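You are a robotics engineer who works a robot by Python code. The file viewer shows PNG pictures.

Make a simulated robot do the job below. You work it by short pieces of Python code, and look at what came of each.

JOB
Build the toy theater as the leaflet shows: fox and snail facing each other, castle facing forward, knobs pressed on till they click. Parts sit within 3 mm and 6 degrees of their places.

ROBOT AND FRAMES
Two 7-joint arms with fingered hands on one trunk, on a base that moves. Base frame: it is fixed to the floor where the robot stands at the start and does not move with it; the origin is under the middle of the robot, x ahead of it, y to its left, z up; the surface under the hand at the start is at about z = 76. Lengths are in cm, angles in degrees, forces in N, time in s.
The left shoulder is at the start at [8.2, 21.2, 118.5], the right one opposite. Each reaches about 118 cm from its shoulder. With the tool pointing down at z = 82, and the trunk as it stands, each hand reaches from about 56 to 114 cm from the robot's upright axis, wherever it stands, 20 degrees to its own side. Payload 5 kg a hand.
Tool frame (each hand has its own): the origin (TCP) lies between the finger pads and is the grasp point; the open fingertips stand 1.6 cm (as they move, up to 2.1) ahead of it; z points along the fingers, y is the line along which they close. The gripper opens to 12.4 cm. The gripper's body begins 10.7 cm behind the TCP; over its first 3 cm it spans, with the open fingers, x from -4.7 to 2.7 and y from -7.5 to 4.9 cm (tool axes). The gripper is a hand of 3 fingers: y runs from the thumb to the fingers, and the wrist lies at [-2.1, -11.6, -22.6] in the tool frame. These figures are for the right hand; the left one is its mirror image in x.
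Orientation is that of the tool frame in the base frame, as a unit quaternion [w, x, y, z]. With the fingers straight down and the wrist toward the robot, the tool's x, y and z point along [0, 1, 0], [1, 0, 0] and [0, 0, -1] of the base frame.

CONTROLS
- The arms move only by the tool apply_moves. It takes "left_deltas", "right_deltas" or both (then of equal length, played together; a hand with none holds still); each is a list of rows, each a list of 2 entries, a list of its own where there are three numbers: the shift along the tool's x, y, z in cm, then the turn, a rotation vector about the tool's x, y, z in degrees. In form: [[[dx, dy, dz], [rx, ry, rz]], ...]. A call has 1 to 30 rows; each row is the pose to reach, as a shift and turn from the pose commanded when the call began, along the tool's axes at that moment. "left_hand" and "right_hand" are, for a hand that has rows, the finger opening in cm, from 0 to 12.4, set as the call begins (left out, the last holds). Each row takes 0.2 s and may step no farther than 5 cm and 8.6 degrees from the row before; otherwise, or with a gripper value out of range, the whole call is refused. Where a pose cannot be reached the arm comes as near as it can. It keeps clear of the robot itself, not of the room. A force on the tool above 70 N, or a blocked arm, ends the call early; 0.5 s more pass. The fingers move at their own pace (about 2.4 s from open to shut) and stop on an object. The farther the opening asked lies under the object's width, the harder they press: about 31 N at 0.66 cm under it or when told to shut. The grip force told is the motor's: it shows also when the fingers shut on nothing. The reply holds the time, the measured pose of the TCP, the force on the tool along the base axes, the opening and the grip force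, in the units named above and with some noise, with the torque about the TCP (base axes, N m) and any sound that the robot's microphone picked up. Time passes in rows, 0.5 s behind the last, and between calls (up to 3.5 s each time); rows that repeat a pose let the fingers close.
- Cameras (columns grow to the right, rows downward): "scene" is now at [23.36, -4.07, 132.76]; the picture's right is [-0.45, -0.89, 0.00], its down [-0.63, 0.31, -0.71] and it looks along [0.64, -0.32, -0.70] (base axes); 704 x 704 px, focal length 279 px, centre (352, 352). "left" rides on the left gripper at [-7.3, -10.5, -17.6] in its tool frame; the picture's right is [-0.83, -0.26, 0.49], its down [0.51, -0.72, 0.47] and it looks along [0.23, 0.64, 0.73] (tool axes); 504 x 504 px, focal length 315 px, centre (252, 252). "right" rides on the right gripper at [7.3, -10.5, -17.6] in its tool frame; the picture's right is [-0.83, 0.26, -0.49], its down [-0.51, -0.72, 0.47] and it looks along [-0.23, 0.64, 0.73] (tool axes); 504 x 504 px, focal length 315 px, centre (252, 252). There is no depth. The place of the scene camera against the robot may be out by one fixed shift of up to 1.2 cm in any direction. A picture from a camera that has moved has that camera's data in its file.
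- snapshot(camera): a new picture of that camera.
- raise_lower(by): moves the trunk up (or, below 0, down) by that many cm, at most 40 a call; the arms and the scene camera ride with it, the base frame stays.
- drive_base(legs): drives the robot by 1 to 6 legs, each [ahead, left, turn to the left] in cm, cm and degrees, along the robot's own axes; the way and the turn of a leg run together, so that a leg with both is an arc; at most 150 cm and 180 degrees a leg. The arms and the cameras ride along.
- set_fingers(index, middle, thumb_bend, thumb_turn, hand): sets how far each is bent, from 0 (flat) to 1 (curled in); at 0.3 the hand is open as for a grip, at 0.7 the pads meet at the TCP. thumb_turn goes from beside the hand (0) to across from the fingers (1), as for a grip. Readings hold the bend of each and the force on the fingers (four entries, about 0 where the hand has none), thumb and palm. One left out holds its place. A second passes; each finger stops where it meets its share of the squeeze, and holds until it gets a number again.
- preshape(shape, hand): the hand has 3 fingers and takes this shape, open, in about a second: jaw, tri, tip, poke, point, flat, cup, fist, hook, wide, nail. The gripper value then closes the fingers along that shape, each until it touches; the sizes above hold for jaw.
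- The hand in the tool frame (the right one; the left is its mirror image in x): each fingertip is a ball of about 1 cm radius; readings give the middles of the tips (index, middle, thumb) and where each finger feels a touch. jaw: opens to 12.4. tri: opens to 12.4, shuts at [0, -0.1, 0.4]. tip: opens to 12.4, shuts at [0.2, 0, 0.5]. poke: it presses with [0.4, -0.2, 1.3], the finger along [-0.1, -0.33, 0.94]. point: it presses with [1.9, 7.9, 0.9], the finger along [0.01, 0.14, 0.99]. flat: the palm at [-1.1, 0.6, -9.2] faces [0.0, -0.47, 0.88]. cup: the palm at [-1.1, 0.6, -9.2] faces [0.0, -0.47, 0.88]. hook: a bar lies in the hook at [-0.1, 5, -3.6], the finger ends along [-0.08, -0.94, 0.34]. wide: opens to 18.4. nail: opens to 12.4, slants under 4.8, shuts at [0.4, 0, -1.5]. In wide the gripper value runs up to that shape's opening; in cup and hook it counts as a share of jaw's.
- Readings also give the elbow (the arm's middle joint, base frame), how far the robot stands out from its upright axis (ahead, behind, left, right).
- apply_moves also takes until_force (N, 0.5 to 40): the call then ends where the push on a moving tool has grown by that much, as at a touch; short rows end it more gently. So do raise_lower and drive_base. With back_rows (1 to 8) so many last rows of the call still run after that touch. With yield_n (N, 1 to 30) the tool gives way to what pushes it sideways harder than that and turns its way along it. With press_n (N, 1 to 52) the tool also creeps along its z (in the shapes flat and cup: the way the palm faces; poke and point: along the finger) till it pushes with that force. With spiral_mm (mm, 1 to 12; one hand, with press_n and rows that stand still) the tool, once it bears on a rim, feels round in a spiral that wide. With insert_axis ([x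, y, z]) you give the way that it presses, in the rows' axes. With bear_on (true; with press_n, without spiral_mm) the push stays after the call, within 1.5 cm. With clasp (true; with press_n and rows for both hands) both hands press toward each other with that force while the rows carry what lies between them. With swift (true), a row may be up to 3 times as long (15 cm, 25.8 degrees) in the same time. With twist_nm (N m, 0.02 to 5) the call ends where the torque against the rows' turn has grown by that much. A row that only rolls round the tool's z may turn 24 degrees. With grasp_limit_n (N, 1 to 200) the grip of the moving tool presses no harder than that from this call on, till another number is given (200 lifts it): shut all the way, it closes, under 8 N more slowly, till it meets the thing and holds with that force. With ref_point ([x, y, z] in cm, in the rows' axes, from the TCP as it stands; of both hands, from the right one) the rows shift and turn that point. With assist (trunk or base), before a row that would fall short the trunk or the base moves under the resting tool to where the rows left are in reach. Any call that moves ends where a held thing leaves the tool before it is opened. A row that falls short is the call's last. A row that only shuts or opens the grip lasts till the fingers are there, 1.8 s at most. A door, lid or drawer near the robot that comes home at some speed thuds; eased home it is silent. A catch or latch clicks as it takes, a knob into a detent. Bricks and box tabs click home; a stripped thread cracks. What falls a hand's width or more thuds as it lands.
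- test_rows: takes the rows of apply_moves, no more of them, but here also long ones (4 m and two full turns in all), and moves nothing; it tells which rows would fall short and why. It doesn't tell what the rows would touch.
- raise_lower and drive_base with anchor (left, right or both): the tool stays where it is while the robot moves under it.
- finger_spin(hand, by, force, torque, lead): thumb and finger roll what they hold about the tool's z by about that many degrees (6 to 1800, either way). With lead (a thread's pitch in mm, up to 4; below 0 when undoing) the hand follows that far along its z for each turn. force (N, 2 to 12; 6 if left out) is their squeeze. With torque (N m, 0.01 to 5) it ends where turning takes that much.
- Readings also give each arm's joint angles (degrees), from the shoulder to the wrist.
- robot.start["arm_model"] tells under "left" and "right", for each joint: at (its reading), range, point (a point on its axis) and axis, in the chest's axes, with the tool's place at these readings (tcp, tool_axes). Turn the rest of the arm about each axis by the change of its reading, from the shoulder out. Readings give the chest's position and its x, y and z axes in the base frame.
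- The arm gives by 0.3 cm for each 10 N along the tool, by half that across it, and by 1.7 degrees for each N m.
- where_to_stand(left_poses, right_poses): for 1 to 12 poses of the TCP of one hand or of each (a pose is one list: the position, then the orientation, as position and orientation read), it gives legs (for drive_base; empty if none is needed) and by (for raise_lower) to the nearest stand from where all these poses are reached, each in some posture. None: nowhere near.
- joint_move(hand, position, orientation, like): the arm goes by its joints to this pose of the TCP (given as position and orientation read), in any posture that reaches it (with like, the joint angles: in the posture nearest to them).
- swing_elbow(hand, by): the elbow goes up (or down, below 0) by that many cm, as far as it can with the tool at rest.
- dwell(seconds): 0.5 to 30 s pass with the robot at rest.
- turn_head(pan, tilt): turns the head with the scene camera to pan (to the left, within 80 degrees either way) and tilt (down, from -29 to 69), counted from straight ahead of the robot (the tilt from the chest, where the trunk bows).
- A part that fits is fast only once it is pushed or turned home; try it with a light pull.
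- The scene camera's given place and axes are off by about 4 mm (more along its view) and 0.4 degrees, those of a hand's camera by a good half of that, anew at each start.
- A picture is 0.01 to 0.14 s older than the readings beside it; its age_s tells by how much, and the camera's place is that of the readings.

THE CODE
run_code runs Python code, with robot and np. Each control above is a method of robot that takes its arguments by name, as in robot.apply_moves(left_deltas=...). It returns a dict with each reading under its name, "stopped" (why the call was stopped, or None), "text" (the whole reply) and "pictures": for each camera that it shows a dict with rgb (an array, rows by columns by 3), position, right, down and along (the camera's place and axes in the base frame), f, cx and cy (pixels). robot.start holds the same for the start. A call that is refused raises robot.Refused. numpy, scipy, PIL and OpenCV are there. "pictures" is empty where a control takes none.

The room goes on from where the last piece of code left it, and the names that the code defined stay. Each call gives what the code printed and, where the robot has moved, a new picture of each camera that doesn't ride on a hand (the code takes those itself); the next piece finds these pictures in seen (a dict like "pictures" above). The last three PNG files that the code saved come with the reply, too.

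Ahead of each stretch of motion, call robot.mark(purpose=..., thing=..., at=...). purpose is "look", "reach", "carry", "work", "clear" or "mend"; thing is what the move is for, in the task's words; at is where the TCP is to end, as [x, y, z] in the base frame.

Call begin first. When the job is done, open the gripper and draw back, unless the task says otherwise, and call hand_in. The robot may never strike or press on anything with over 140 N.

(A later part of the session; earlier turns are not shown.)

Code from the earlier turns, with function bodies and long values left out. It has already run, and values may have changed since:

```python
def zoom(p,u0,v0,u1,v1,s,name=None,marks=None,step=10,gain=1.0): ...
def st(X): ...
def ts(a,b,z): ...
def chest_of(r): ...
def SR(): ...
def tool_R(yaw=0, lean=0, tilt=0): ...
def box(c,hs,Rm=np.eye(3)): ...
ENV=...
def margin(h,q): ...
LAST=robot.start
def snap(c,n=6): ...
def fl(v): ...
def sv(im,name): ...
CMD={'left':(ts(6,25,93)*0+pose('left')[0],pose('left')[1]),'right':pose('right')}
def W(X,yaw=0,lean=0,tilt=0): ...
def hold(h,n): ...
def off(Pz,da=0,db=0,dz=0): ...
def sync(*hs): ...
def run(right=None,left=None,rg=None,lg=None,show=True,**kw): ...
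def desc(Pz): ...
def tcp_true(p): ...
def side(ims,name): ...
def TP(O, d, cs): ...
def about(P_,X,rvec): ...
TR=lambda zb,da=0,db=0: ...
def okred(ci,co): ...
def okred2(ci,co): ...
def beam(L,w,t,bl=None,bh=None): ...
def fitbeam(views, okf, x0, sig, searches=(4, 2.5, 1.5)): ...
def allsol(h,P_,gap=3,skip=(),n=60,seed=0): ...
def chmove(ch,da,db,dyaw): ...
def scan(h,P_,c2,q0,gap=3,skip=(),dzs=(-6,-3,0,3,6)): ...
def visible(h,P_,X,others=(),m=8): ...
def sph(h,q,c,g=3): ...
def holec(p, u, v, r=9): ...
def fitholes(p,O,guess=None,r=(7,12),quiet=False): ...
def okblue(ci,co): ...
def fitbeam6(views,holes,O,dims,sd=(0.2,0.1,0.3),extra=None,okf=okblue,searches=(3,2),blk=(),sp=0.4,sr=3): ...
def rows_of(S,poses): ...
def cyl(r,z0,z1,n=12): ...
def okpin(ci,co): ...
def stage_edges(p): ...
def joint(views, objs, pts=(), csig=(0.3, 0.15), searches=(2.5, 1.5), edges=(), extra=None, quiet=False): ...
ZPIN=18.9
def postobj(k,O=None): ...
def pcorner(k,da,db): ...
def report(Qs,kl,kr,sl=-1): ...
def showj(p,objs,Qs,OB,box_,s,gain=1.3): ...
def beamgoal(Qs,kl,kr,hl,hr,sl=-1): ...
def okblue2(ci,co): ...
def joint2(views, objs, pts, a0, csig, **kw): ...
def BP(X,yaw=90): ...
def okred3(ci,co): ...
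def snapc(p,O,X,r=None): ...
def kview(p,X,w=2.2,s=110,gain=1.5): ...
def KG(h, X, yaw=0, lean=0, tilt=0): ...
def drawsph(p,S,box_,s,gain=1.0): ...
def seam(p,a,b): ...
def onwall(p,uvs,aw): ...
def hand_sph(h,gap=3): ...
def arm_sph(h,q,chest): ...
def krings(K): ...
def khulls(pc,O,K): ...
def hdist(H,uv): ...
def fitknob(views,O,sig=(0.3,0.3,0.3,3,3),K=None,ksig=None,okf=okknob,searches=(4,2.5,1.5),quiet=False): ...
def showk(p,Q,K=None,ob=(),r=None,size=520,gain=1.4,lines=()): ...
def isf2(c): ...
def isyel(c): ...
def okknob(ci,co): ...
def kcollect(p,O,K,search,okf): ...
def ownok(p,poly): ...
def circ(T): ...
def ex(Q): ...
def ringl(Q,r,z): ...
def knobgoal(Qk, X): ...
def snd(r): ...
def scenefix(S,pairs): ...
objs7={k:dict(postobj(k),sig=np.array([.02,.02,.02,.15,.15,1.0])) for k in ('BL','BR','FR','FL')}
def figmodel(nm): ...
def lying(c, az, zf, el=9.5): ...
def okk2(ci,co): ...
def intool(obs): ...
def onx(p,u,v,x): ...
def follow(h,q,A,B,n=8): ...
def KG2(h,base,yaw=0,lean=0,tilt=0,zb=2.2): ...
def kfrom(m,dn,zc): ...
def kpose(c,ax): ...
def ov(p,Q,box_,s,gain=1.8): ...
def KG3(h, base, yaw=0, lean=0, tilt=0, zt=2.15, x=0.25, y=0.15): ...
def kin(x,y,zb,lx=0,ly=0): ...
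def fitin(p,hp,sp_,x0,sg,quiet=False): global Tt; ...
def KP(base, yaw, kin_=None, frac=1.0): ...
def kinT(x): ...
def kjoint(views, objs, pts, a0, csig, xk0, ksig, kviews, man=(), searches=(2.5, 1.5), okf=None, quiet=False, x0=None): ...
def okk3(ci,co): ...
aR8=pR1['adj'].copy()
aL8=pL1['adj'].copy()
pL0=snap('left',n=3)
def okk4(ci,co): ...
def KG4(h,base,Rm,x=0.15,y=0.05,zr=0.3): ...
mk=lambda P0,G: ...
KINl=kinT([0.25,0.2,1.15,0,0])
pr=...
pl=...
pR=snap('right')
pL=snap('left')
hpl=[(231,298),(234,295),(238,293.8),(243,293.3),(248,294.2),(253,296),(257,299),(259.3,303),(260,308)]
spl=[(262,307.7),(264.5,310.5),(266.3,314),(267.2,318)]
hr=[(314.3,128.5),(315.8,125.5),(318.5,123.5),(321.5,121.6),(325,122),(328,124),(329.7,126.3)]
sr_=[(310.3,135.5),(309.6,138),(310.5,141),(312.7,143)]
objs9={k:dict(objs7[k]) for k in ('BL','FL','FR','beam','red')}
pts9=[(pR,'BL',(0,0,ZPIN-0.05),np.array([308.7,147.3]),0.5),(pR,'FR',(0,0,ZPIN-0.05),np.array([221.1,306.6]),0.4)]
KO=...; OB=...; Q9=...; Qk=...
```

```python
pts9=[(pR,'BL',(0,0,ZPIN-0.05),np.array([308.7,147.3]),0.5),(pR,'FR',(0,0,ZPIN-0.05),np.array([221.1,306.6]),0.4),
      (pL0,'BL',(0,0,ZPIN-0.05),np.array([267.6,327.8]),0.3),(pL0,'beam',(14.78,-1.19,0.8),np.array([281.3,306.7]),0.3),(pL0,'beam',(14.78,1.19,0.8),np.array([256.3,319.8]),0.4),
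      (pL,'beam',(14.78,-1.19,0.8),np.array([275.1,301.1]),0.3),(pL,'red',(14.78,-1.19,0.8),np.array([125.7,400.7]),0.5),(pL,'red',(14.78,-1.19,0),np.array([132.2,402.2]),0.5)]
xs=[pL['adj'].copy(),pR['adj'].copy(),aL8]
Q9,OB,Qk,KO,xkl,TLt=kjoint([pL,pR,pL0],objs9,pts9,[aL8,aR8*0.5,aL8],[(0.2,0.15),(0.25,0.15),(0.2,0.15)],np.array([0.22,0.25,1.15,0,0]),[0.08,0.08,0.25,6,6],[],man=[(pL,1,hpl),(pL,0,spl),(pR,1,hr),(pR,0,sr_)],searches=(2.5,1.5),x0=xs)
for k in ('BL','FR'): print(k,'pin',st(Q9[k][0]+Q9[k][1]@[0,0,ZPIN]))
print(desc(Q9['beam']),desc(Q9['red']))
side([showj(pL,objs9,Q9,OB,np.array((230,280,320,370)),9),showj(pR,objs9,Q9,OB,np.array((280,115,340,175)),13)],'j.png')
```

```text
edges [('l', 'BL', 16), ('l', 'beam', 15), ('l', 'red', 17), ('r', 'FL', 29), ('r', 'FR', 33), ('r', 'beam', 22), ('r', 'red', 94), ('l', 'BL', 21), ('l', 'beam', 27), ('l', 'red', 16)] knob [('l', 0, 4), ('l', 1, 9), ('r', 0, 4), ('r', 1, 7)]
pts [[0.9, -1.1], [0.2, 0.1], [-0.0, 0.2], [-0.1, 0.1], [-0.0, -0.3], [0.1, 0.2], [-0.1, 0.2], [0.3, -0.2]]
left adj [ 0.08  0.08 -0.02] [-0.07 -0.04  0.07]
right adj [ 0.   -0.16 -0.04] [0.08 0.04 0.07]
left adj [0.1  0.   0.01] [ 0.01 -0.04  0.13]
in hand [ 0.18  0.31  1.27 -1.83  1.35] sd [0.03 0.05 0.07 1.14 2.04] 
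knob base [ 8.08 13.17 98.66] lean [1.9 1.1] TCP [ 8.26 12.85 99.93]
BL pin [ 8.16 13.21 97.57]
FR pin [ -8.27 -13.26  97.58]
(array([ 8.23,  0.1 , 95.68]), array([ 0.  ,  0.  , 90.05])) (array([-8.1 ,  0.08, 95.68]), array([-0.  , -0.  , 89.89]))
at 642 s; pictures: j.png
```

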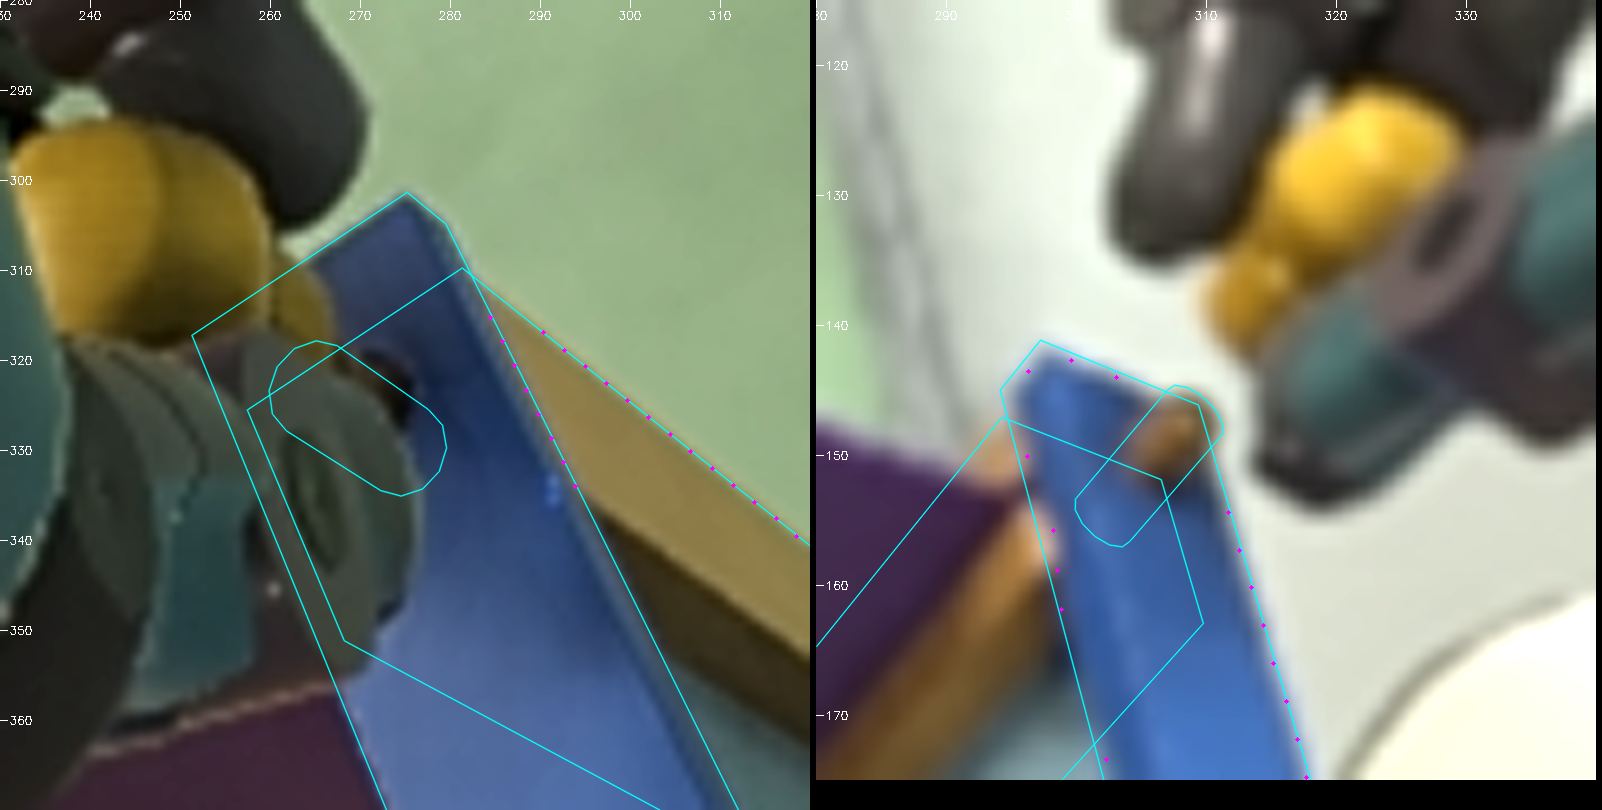

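```python
aL9=pL['adj'].copy(); aR9=pR['adj'].copy(); pRobs=pR
sync('left'); P0=CMD['left']
ps=[off(P0,0.08,0.04,-d) for d in (0.3,0.6,0.85,1.05,1.2,1.35,1.5,1.65,1.8,1.95,2.1,2.2)]
robot.mark(purpose='work',thing='yellow knob',at=fl(ps[-3][0]))
r=run(left=ps,until_force=2.0)
print('moved',st(CMD['left'][0])-st(P0[0]))
pR=snap('right'); pL=snap('left')
side([zoom(pL,212,278,294,358,10,gain=1.5,step=5),zoom(pR,280,110,340,170,13,gain=1.1,step=5)],'j.png')
```

```text
left at [ 8.4  12.83 98.29] err [ 0.15 -0.01  0.52] rot [-0.02  0.05 -0.05]
t 644.3 stopped: stopped in row 9 (left hand): the force on the tool changed by as much as was asked; the commanded pose now lies on the row's line, as far along as the tool got
  * stopped in row 9 (left hand) the force on the tool changed by as much as was asked; the commanded pose now lies on the row's line, as far along as the tool got
  left F [ 0.39 -0.62 -0.3 ] T [-0.01  0.01 -0.03] gap 1.12 grip 4.8 [3.1, 1.4, 0.0, 0.0, 4.5, 0.0] tips [[-0.76, 1.63, 0.54], [1.6, 1.46, 0.39], [-0.02, -1.38, 0.31]] touch [[-0.4, 0.93, 0.25], [0.92, 0.92, 0.31], [-0.04, -0.75, 0.4]]
     q [110.9, 21.2, -118.4, 86.5, -100.5, 96.9, -30.2] [(-0.6, 'pBL'), (15.7, 'wall')]
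moved [ 0.23  0.03 -1.68]
at 644 s; pictures: scene, j.png
```

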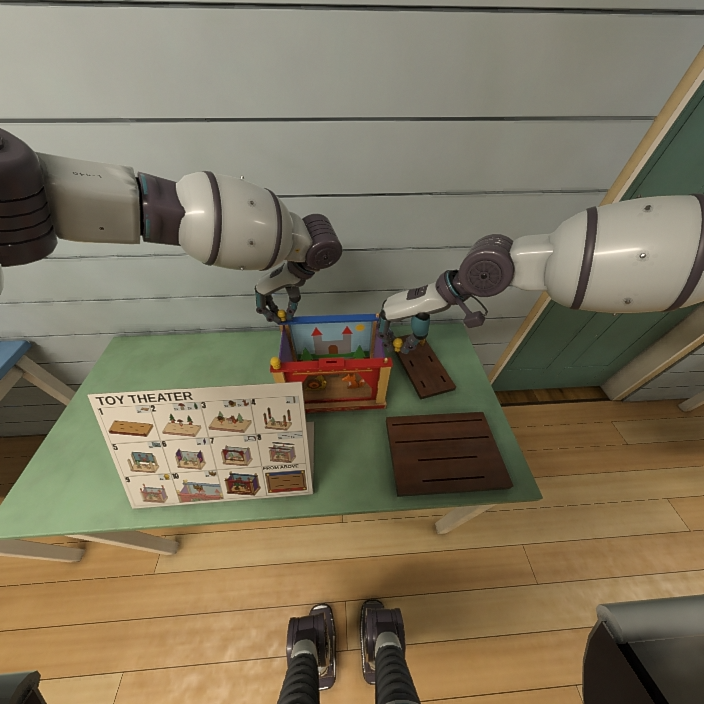

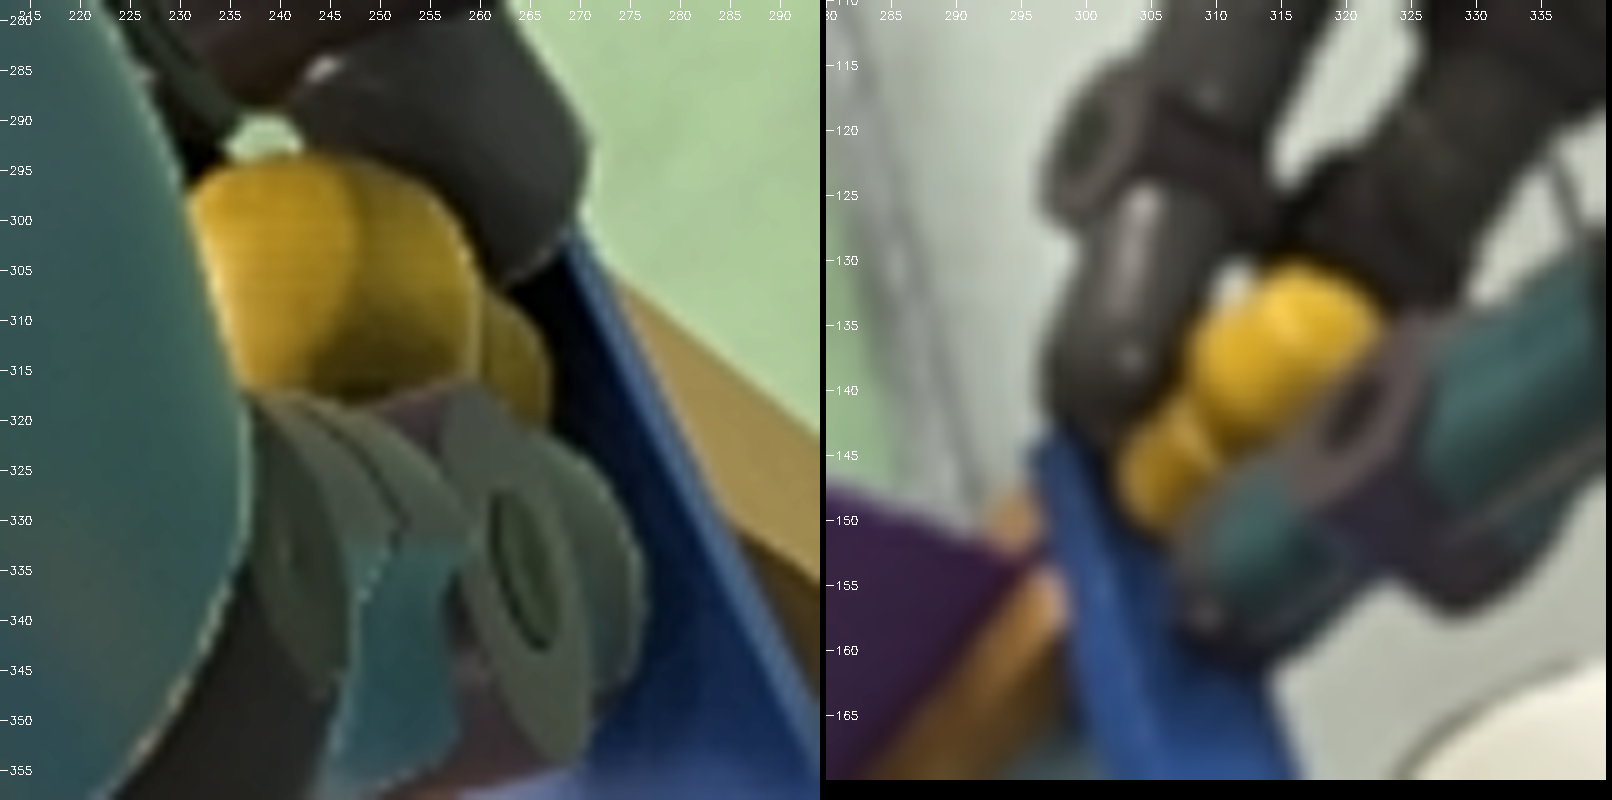

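```python
sync('left'); P0=CMD['left']
r=run(left=hold('left',3)+[off(P0,dz=0.08),off(P0,dz=0.15),off(P0,dz=0.15)],lg=2.8)
pR=snap('right'); pL=snap('left')
Q9b,OB=joint2([pL,pR],objs9,[],[aL9,aR9],csig=(0.08,0.06),quiet=True)
Qk,_,ob=fitknob([pL,pR],(ts(8.17,13.21,96.75),SR()),okf=okk3,searches=(3,2,1.2),sig=(0.15,0.15,0.3,3,3))
Tt=tcp_true(pL); print('TCP',st(Tt[0]),'ridge in tool',(Qk[0]+[0,0,1.7]-Tt[0])@Tt[1])
side([showk(pL,Qk,ob=ob,size=700),showk(pR,Qk,ob=ob,size=700,gain=1.1)],'z.png')
```

```text
left at [ 8.29 12.8  98.48] err [-0.11 -0.03  0.04] rot [ 0.03 -0.04 -0.01]
t 646.7 stopped: None
  left F [-0.58  0.56  0.2 ] T [-0.04 -0.01 -0.04] gap 2.88 grip 0.1 [0.0, 0.0, 0.0, 0.1, 0.1, 0.0] tips [[-0.87, 2.42, 0.5], [1.58, 2.29, 0.51], [-0.02, -2.47, 0.34]] touch None
     q [110.9, 21.2, -118.4, 86.6, -100.5, 97.0, -30.2] [(-0.0, 'pBL'), (15.8, 'wall')]
knob n [[9, 25], [12, 17]] rms 0.42 base [ 8.24 13.34 96.65] ridge [ 8.18 13.38 98.35] lean(a,b) [-2.   1.1] sd [0.01 0.02 0.02 1.03 1.1 ] 
TCP [ 8.42 12.84 98.45] ridge in tool [0.23 0.49 0.1 ]
at 647 s; pictures: scene, z.png
```

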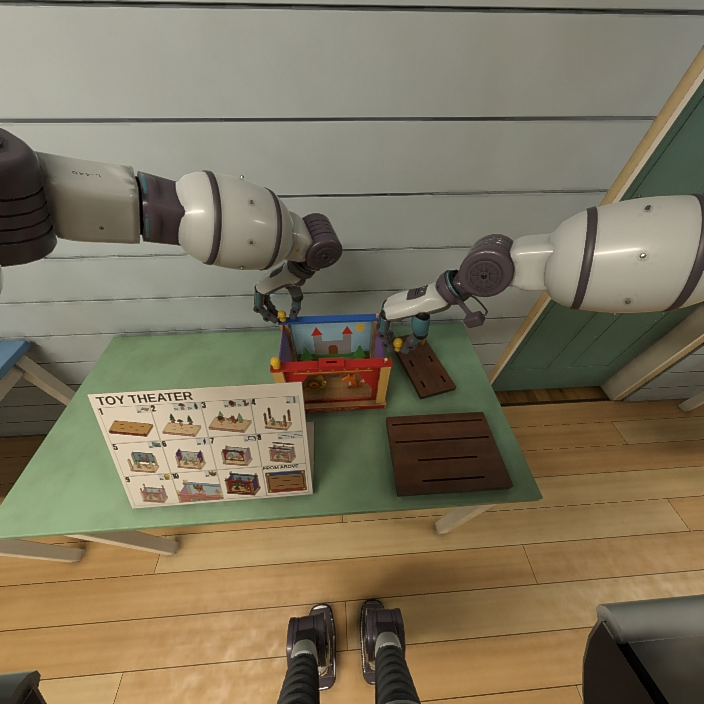

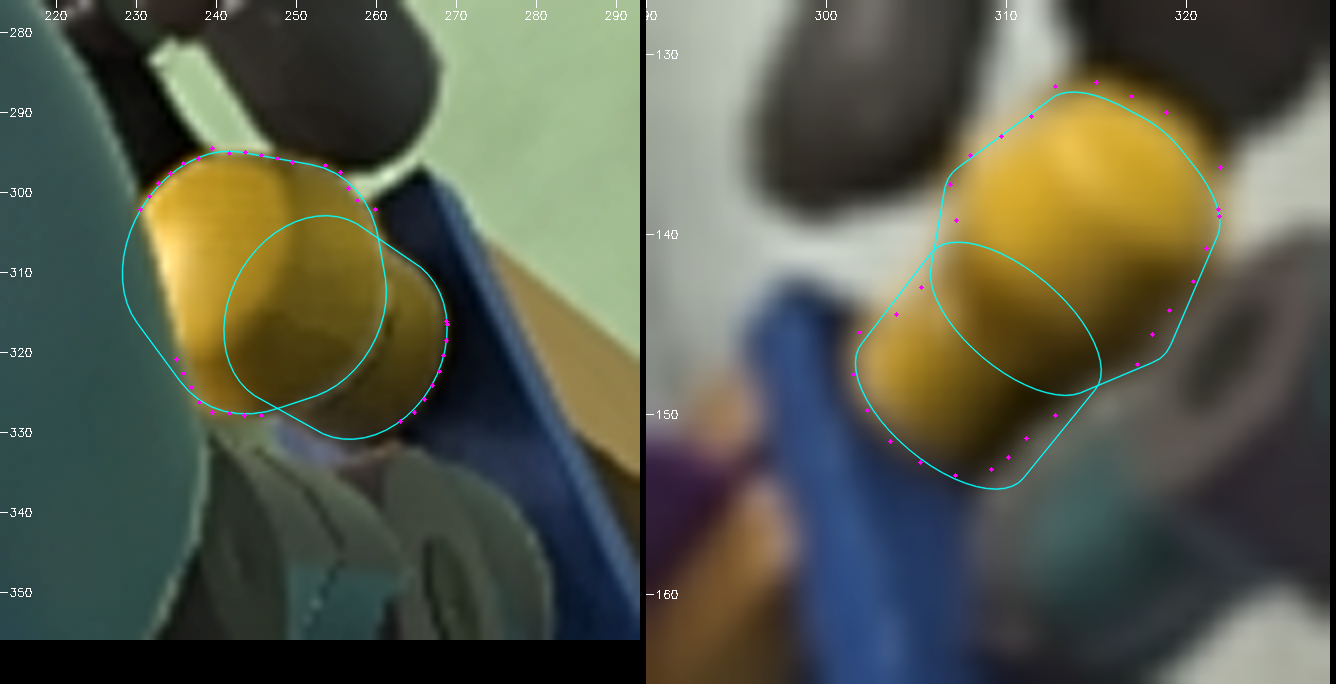

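```python
CMD['left']=Tt; Rm=tool_R(85); axis=ts(8.2,13.32,96.7)
PN1=(axis+[0,0,4.5]-Rm@np.array([0.5,0.2,0]),Rm); d0=Rm@np.array([0,0.25,0])
up=[(Tt[0]+d0+[0,0,d],Rm) for d in (0.4,1.2,2.1)]+[PN1]
robot.mark(purpose='work',thing='yellow knob',at=fl(PN1[0]-[0,0,0.9]))
r=run(left=up,until_force=2.5,show=False); print(r['stopped'],st(CMD['left'][0]),st(PN1[0]))
if not r['stopped']:
    r=run(left=hold('left',3),lg=0,grasp_limit_n=25)
pR=snap('right',n=4); pL=snap('left',n=4)
Q9b,OB=joint2([pL,pR],objs9,[],[aL9,aR9],csig=(0.12,0.06),quiet=True)
Qk2,_,ob=fitknob([pL,pR],Qk,okf=okk3,searches=(3,2,1.2),sig=(0.15,0.15,0.05,2,2))
Tt=tcp_true(pL); print('TCP',st(Tt[0]),'top in tool',(Qk2[0]+[0,0,2.87]-Tt[0])@Tt[1])
side([showk(pL,Qk2,ob=ob,size=700),showk(pR,Qk2,ob=ob,size=700,gain=1.1)],'z.png')
```

```text
None [  8.5   13.07 101.18] [  8.68  13.08 101.2 ]
left at [  8.51  13.07 101.19] err [ 0.01 -0.01  0.01] rot [ 0.01 -0.01 -0.01]
t 650.5 stopped: None
  left F [-0.02 -0.15 -0.12] T [ 0.02 -0.02  0.01] gap 0.0 grip 25.5 [0.1, 0.0, 0.0, 0.1, 0.0, 0.0] tips [[-0.36, 0.56, 0.48], [1.56, 0.23, 0.3], [0.25, -0.72, 0.17]] touch None
     q [112.8, 22.0, -117.5, 87.3, -99.5, 98.4, -31.2] [(2.2, 'pBL'), (15.5, 'wall')]
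knob n [[19, 8], [11, 18]] rms 0.31 base [ 8.24 13.26 96.65] ridge [ 8.19 13.26 98.35] lean(a,b) [-1.7 -0.2] sd [0.01 0.02 0.02 0.94 0.72] 
TCP [  8.64  13.09 101.28] top in tool [0.42 0.14 1.77]
at 651 s; pictures: scene, z.png
```

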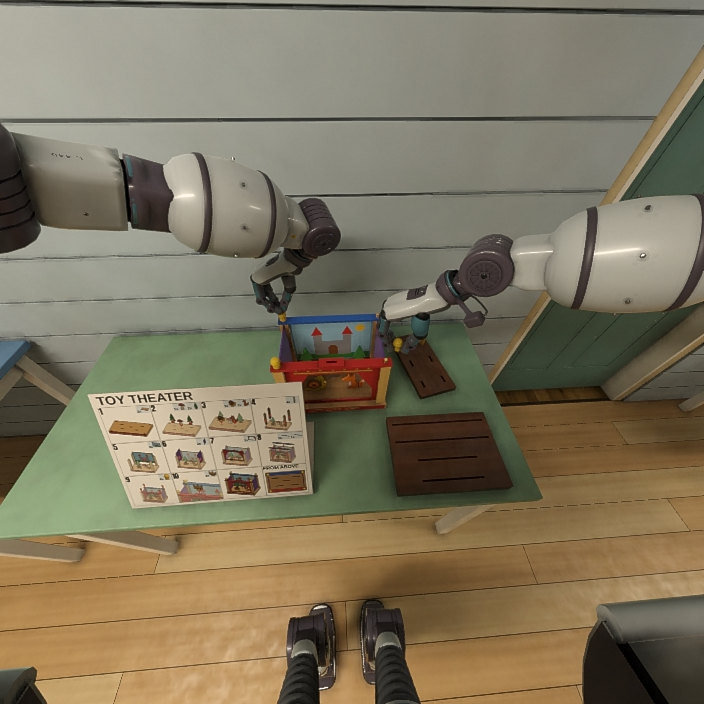

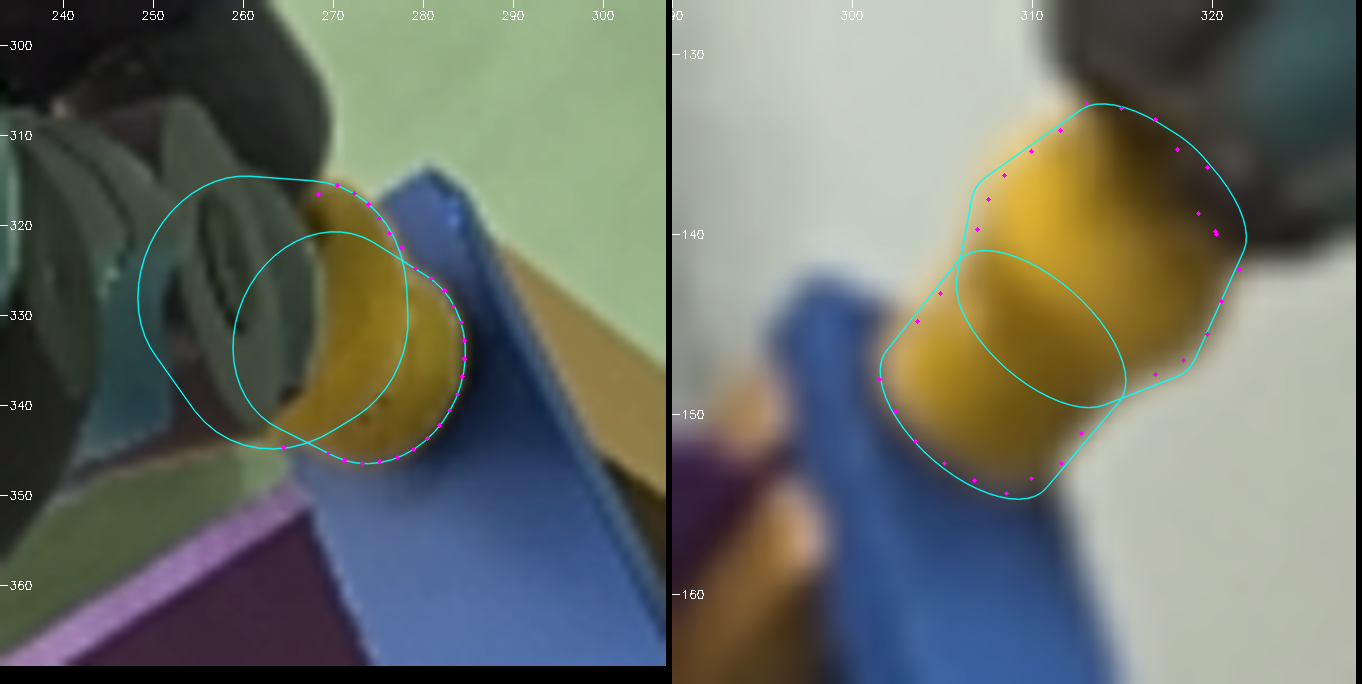

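```python
sync('left'); P0=CMD['left']
ps=[off(P0,0,-0.05,-d) for d in [0.25,0.45]+list(np.arange(0.6,2.4,0.15))]
r=run(left=ps,until_force=18)
print('moved',st(CMD['left'][0])-st(P0[0]))
pR=snap('right',n=4); pL=snap('left',n=4)
side([zoom(pL,222,288,304,368,10,gain=1.5,step=5),zoom(pR,280,110,340,170,13,gain=1.1,step=5)],'j.png')
```

```text
left at [  8.71  13.16 100.91] err [0.2  0.14 1.96] rot [-0.02 -0.29  0.02]
t 652.8 stopped: stopped in row 9 (left hand): the force on the tool changed by as much as was asked; the commanded pose now lies on the row's line, as far along as the tool got
  * heard snap
  * stopped in row 9 (left hand) the force on the tool changed by as much as was asked; the commanded pose now lies on the row's line, as far along as the tool got
  left F [0.6  0.07 1.7 ] T [ 0.02 -0.01  0.  ] gap 0.0 grip 25.2 [0.0, 0.2, 0.0, 0.0, 0.1, 0.0] tips [[-0.6, 0.53, 0.54], [1.56, 0.23, 0.3], [0.23, -0.65, 0.24]] touch None
     q [112.6, 21.9, -117.5, 87.2, -99.8, 98.3, -31.0] [(2.0, 'pBL'), (15.5, 'wall')]
moved [ 0.2   0.09 -0.29]
at 653 s; pictures: scene, j.png
```

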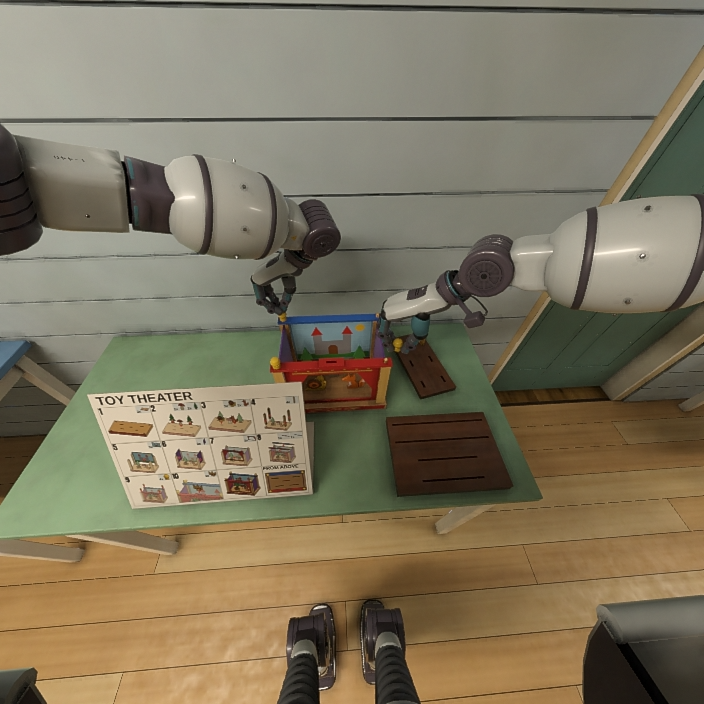

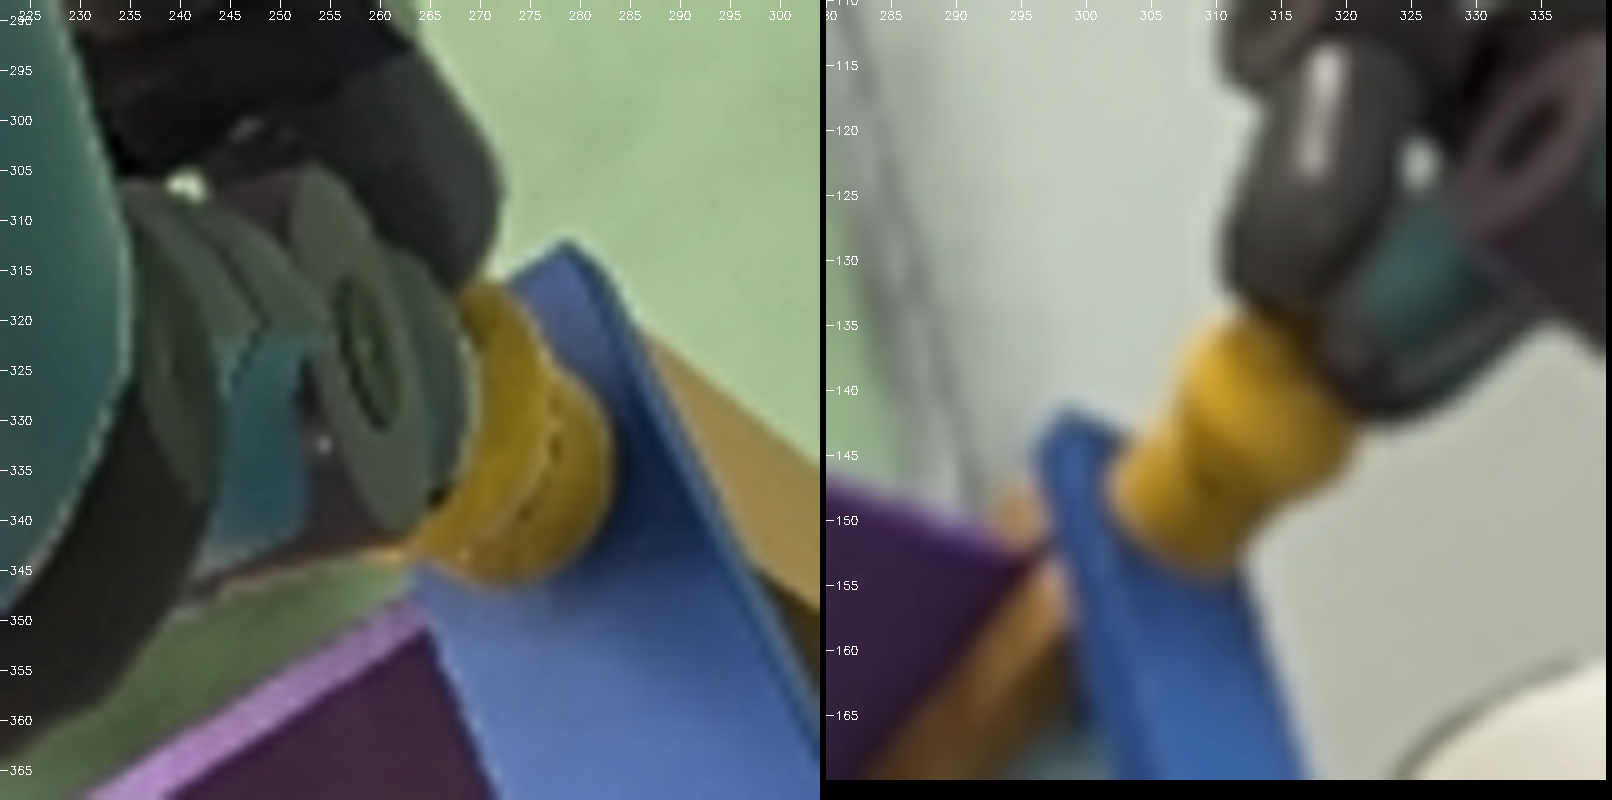

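```python
sync('left'); P0=CMD['left']; Rm=tool_R(85)
# reading frame: the knob's axis is at tool (0.55,0.12) now
axis=P0[0]+P0[1]@np.array([0.55,0.12,0])
PG_=(axis*[1,1,0]+[0,0,98.38]-Rm@np.array([0.3,0.15,0]),Rm)
ps=[off(P0,dz=0.2),off(P0,dz=0.3),off(P0,dz=0.3),off(P0,dz=0.1)]+[(PG_[0]+[0,0,d],Rm) for d in (2.0,1.2,0.6,0.2,0,0)]
robot.mark(purpose='work',thing='yellow knob',at=fl(PG_[0]))
r=run(left=ps,lg=3.4,until_force=2.5,show=False); print(r['stopped'],st(CMD['left'][0]),st(PG_[0]),LAST.get('left_touch'))
pR0=snap('right',n=4); pL0=snap('left',n=4); Tt=tcp_true(pL0)
Qk2,_,ob=fitknob([pL0],(ts(8.24,13.3,96.55),SR()),okf=okk3,searches=(4,3,2,1.2),sig=(0.2,0.2,0.02,1,1)); print('ridge in tool',(Qk2[0]+[0,0,1.7]-Tt[0])@Tt[1])
side([showk(pL0,Qk2,ob=ob,size=700),zoom(pR0,280,110,340,170,12,gain=1.1,step=5)],'z.png')
```

```text
None [ 8.44 13.05 98.29] [ 8.46 13.15 98.38] None
knob n [[14, 28]] rms 0.28 base [ 8.29 13.23 96.55] ridge [ 8.27 13.24 98.25] lean(a,b) [-0.6  0.3] sd [0.01 0.02 0.02 0.59 0.66] 
ridge in tool [0.17 0.16 0.04]
at 655 s; pictures: scene, z.png
```

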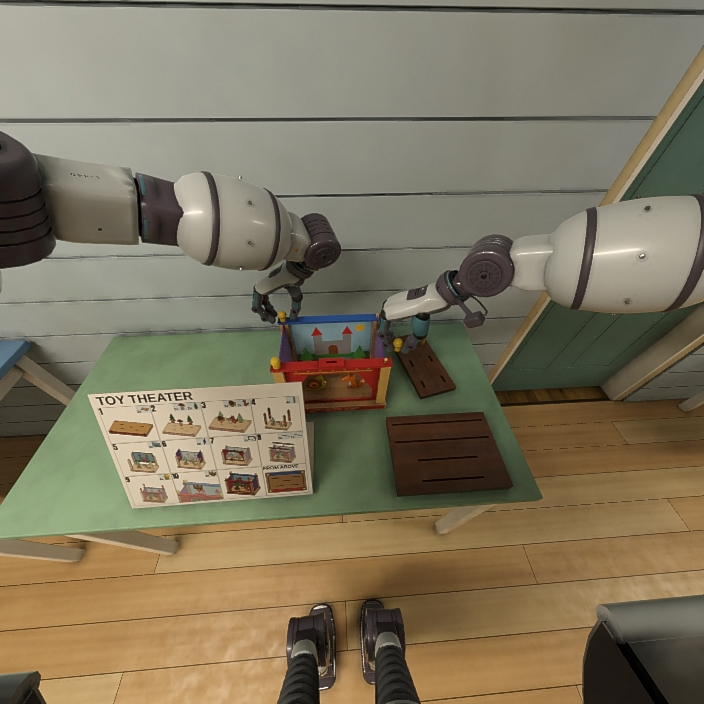

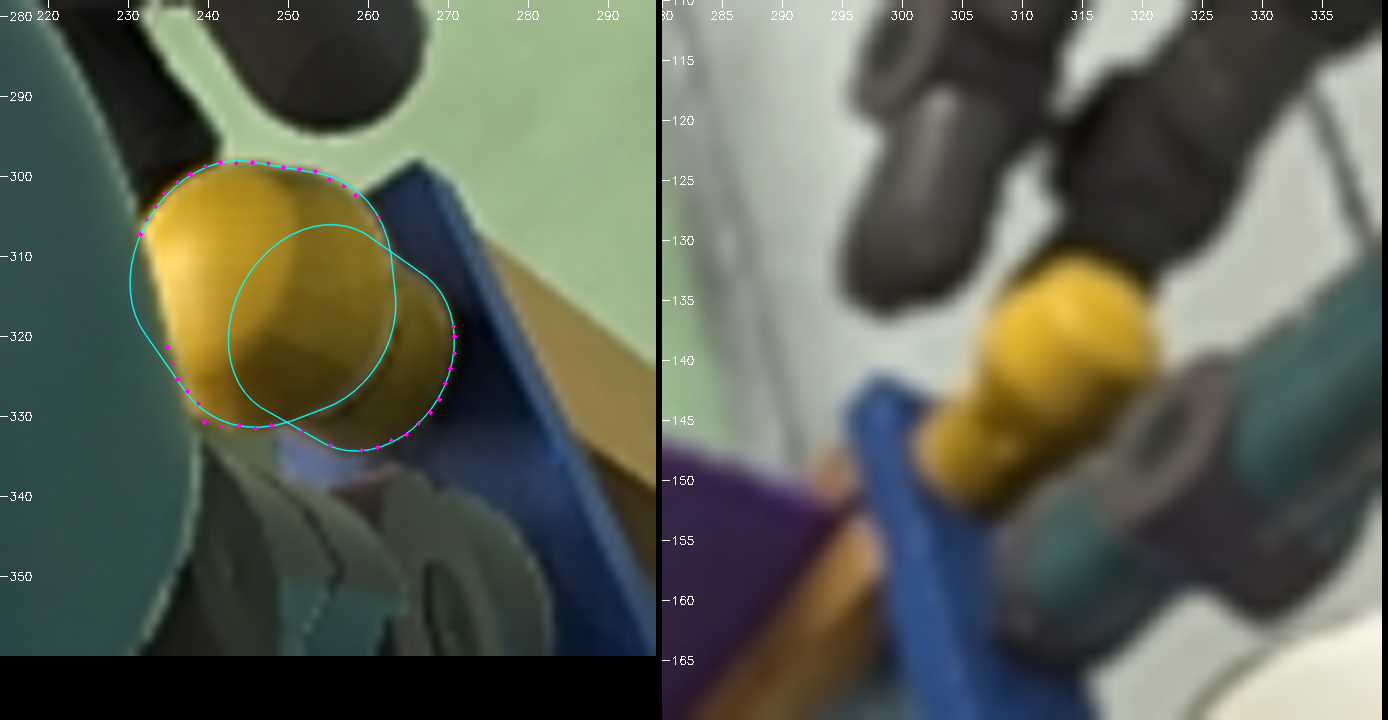

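```python
r=run(left=hold('left',5),lg=0,grasp_limit_n=5)
P0=CMD['left']
r=run(left=[off(P0,0.04,0,d) for d in (0.12,0.24,0.36,0.36,0.36)],until_force=3)
print('moved',st(CMD['left'][0])-st(P0[0]))
pL=snap('left',n=4); pR=snap('right',n=4)
a=np.hstack([zoom(pR0,280,120,340,180,10,gain=1.1,step=5),zoom(pR,280,120,340,180,10,gain=1.1,step=5)])
b=np.hstack([zoom(pL0,230,285,290,345,10,gain=1.5,step=5),zoom(pL,230,285,290,345,10,gain=1.5,step=5)])
sv(np.vstack([a,b]),'j.png')
```

```text
left at [ 8.43 13.07 98.28] err [-0.01  0.02 -0.01] rot [-0.05 -0.02  0.02]
t 657.2 stopped: None
  left F [-0.01  0.05 -0.03] T [-0.02 -0.02 -0.02] gap 0.77 grip 4.8 [3.7, 1.8, 0.0, 0.1, 5.9, 0.0] tips [[-0.91, 1.16, 0.62], [1.55, 1.21, 0.58], [0.03, -1.9, 0.47]] touch [[-0.45, 0.71, 0.37], [0.95, 0.67, 0.29], [-0.12, -1.44, 0.44]]
     q [110.6, 21.5, -118.0, 86.5, -100.7, 97.2, -30.5] [(-0.6, 'pBL'), (15.6, 'wall')]
left at [ 8.51 13.12 98.58] err [ 0.04  0.05 -0.06] rot [ 0.16  0.13 -0.07]
t 658.4 stopped: None
  left F [ 0.43 -0.09 -0.84] T [ 0.01 -0.06  0.  ] gap 0.94 grip 4.6 [6.3, 1.9, 0.1, 0.0, 4.8, 0.1] tips [[-0.85, 1.25, 0.5], [1.55, 1.21, 0.58], [-0.01, -1.88, 0.33]] touch [[-0.53, 0.84, 0.7], [1.04, 0.63, 0.21], [0.09, -1.12, -0.04]]
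     q [110.8, 21.5, -118.0, 86.4, -100.6, 97.3, -30.7] [(-0.4, 'pBL'), (15.5, 'wall')]
moved [0.08 0.05 0.3 ]
at 658 s; pictures: scene, j.png
```

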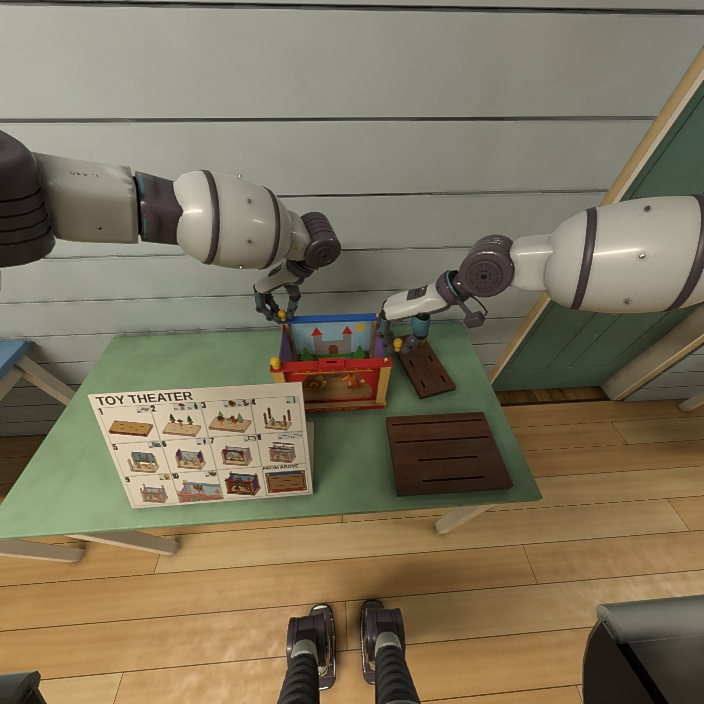

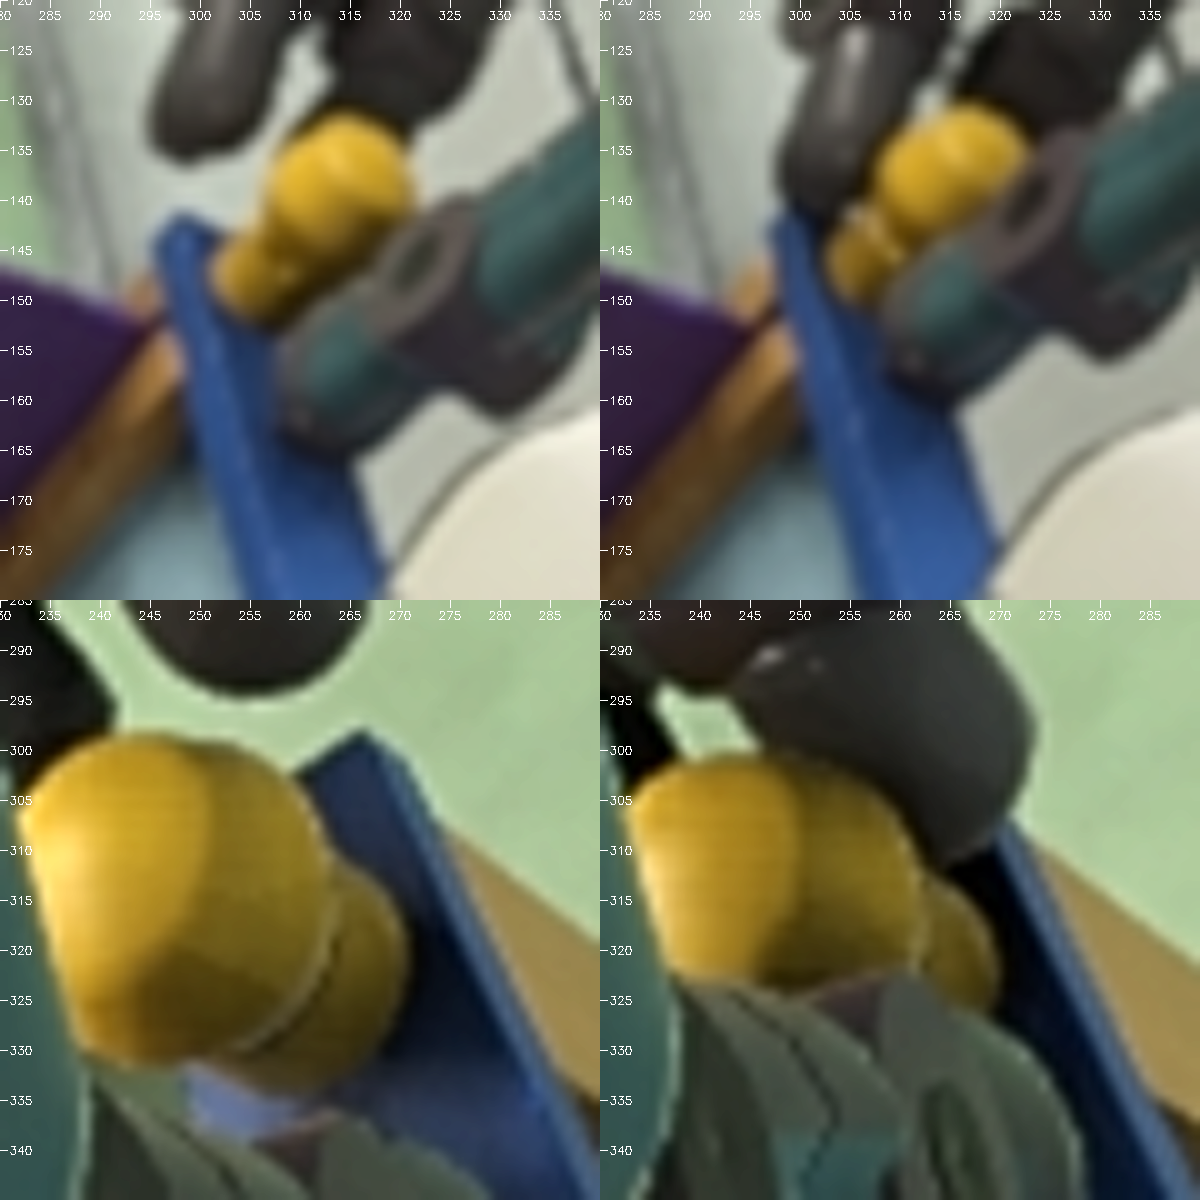

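```python
sync('left'); P0=CMD['left']
robot.mark(purpose='clear',thing='yellow knob',at=fl(P0[0]+[0,0,4]))
r=run(left=[off(P0,-0.06,-0.03,-0.15),off(P0,-0.12,-0.05,-0.28)],show=False)
r=run(left=hold('left',4),lg=3.8)
ENV['kBL']=box((8.25,13.25,98.0),(1.1,1.1,1.45)); ch=chest_of(LAST)
TG=np.array([ts(-8.2,-13.2,98),ts(8.2,-13.2,98),ts(-8.2,0,99),ts(-1,4.5,80),ts(-8.2,13.2,98),ts(8.2,13.2,98)])
qL=np.array(LAST['left_joint angles']); res=[]
for a in (-8,-2,4):
  for b in (20,24):
    for z in (108,114):
      for yaw in (-40,-25,-10):
        for lean in (0,-15,-30,-45):
            Pz=W((a,b,z),yaw,lean,0); ok,uv=visible('left',Pz,TG,m=20)
            if ok[:3].all():
                q,e=follow('left',qL,CMD['left'],Pz); res.append((a,b,z,yaw,lean,ok.astype(int).tolist(),uv.round().astype(int).tolist()[:4],np.round(q).astype(int).tolist(),round(e,1),round(margin('left',q))))
for x in res: 
    if x[-2]<0.1 and x[-1]>3: print(x)
print(len(res))
```

```text
left at [ 8.38 13.01 98.39] err [-0.01  0.    0.  ] rot [-0.03  0.05  0.01]
t 661.4 stopped: None
  left F [ 0.11 -0.04 -0.3 ] T [-0.02 -0.01  0.  ] gap 3.85 grip 0.1 [0.1, 0.0, 0.0, 0.0, 0.0, 0.1] tips [[-0.87, 2.82, 0.52], [1.57, 2.77, 0.5], [0.02, -3.01, 0.22]] touch None
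     q [110.6, 21.5, -118.0, 86.5, -100.7, 97.2, -30.5] [(0.3, 'blue'), (15.6, 'wall')]
(-8, 20, 108, -40, 0, [1, 1, 1, 1, 1, 0], [[430, 86], [309, 99], [387, 171], [352, 270]], [142, 59, -142, 126, -106, 31, -148], np.float64(0.0), 5)
(-8, 20, 108, -25, -15, [1, 1, 1, 1, 1, 0], [[483, 160], [365, 124], [415, 224], [340, 299]], [135, 66, -135, 125, -101, 31, -138], np.float64(0.0), 12)
(-8, 20, 108, -25, -30, [1, 1, 1, 1, 1, 0], [[441, 215], [344, 163], [386, 259], [298, 321]], [129, 69, -131, 119, -71, 26, -162], np.float64(0.0), 10)
(-8, 20, 108, -10, -45, [1, 1, 1, 0, 1, 0], [[447, 300], [371, 222], [385, 320], [276, 353]], [133, 72, -141, 121, -66, 12, -154], np.float64(0.0), 6)
(-8, 20, 114, -40, 0, [1, 1, 1, 1, 1, 0], [[434, 126], [323, 129], [396, 205], [361, 285]], [142, 63, -133, 127, -96, 39, -156], np.float64(0.0), 14)
(-8, 20, 114, -25, -15, [1, 1, 1, 1, 1, 0], [[469, 197], [364, 157], [408, 257], [342, 315]], [135, 68, -127, 125, -93, 39, -143], np.float64(0.0), 19)
(-8, 20, 114, -25, -30, [1, 1, 1, 1, 1, 0], [[423, 245], [337, 193], [372, 289], [294, 337]], [129, 72, -123, 120, -71, 34, -159], np.float64(0.0), 13)
(-8, 20, 114, -10, -30, [1, 1, 1, 1, 1, 0], [[478, 285], [393, 212], [404, 319], [317, 350]], [132, 74, -126, 127, -98, 33, -124], np.float64(0.0), 17)
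(-8, 20, 114, -10, -45, [1, 1, 1, 0, 0, 0], [[420, 323], [354, 247], [360, 345], [266, 370]], [129, 77, -128, 123, -73, 22, -144], np.float64(0.0), 19)
(-8, 24, 108, -10, -45, [1, 1, 1, 1, 1, 1], [[463, 294], [387, 219], [407, 312], [296, 346]], [127, 78, -133, 119, -60, 19, -163], np.float64(0.0), 9)
(-8, 24, 114, -40, 0, [1, 1, 1, 1, 1, 1], [[444, 103], [333, 111], [408, 178], [370, 265]], [144, 68, -135, 125, -92, 40, -164], np.float64(0.0), 8)
(-8, 24, 114, -25, -30, [1, 1, 1, 1, 1, 0], [[437, 233], [352, 184], [390, 273], [310, 324]], [129, 76, -123, 118, -66, 37, -166], np.float64(0.0), 6)
(-8, 24, 114, -10, -45, [1, 1, 1, 1, 1, 0], [[436, 317], [370, 244], [381, 337], [285, 363]], [128, 81, -126, 121, -65, 26, -155], np.float64(0.0), 17)
(-2, 20, 108, -10, -45, [1, 1, 1, 1, 1, 0], [[483, 338], [395, 247], [422, 367], [294, 389]], [120, 69, -126, 113, -59, 16, -159], np.float64(0.0), 13)
(-2, 20, 114, -25, -30, [1, 1, 1, 1, 1, 0], [[463, 269], [366, 210], [414, 320], [319, 362]], [124, 66, -118, 111, -65, 35, -165], np.float64(0.0), 7)
(-2, 20, 114, -10, -45, [1, 1, 1, 1, 1, 0], [[451, 359], [376, 272], [391, 390], [282, 403]], [123, 71, -122, 115, -64, 22, -151], np.float64(0.0), 21)
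(-2, 24, 114, -10, -45, [1, 1, 1, 1, 1, 0], [[468, 351], [392, 268], [413, 378], [301, 394]], [122, 74, -120, 112, -57, 26, -160], np.float64(0.0), 12)
64
at 661 s; pictures: scene
```

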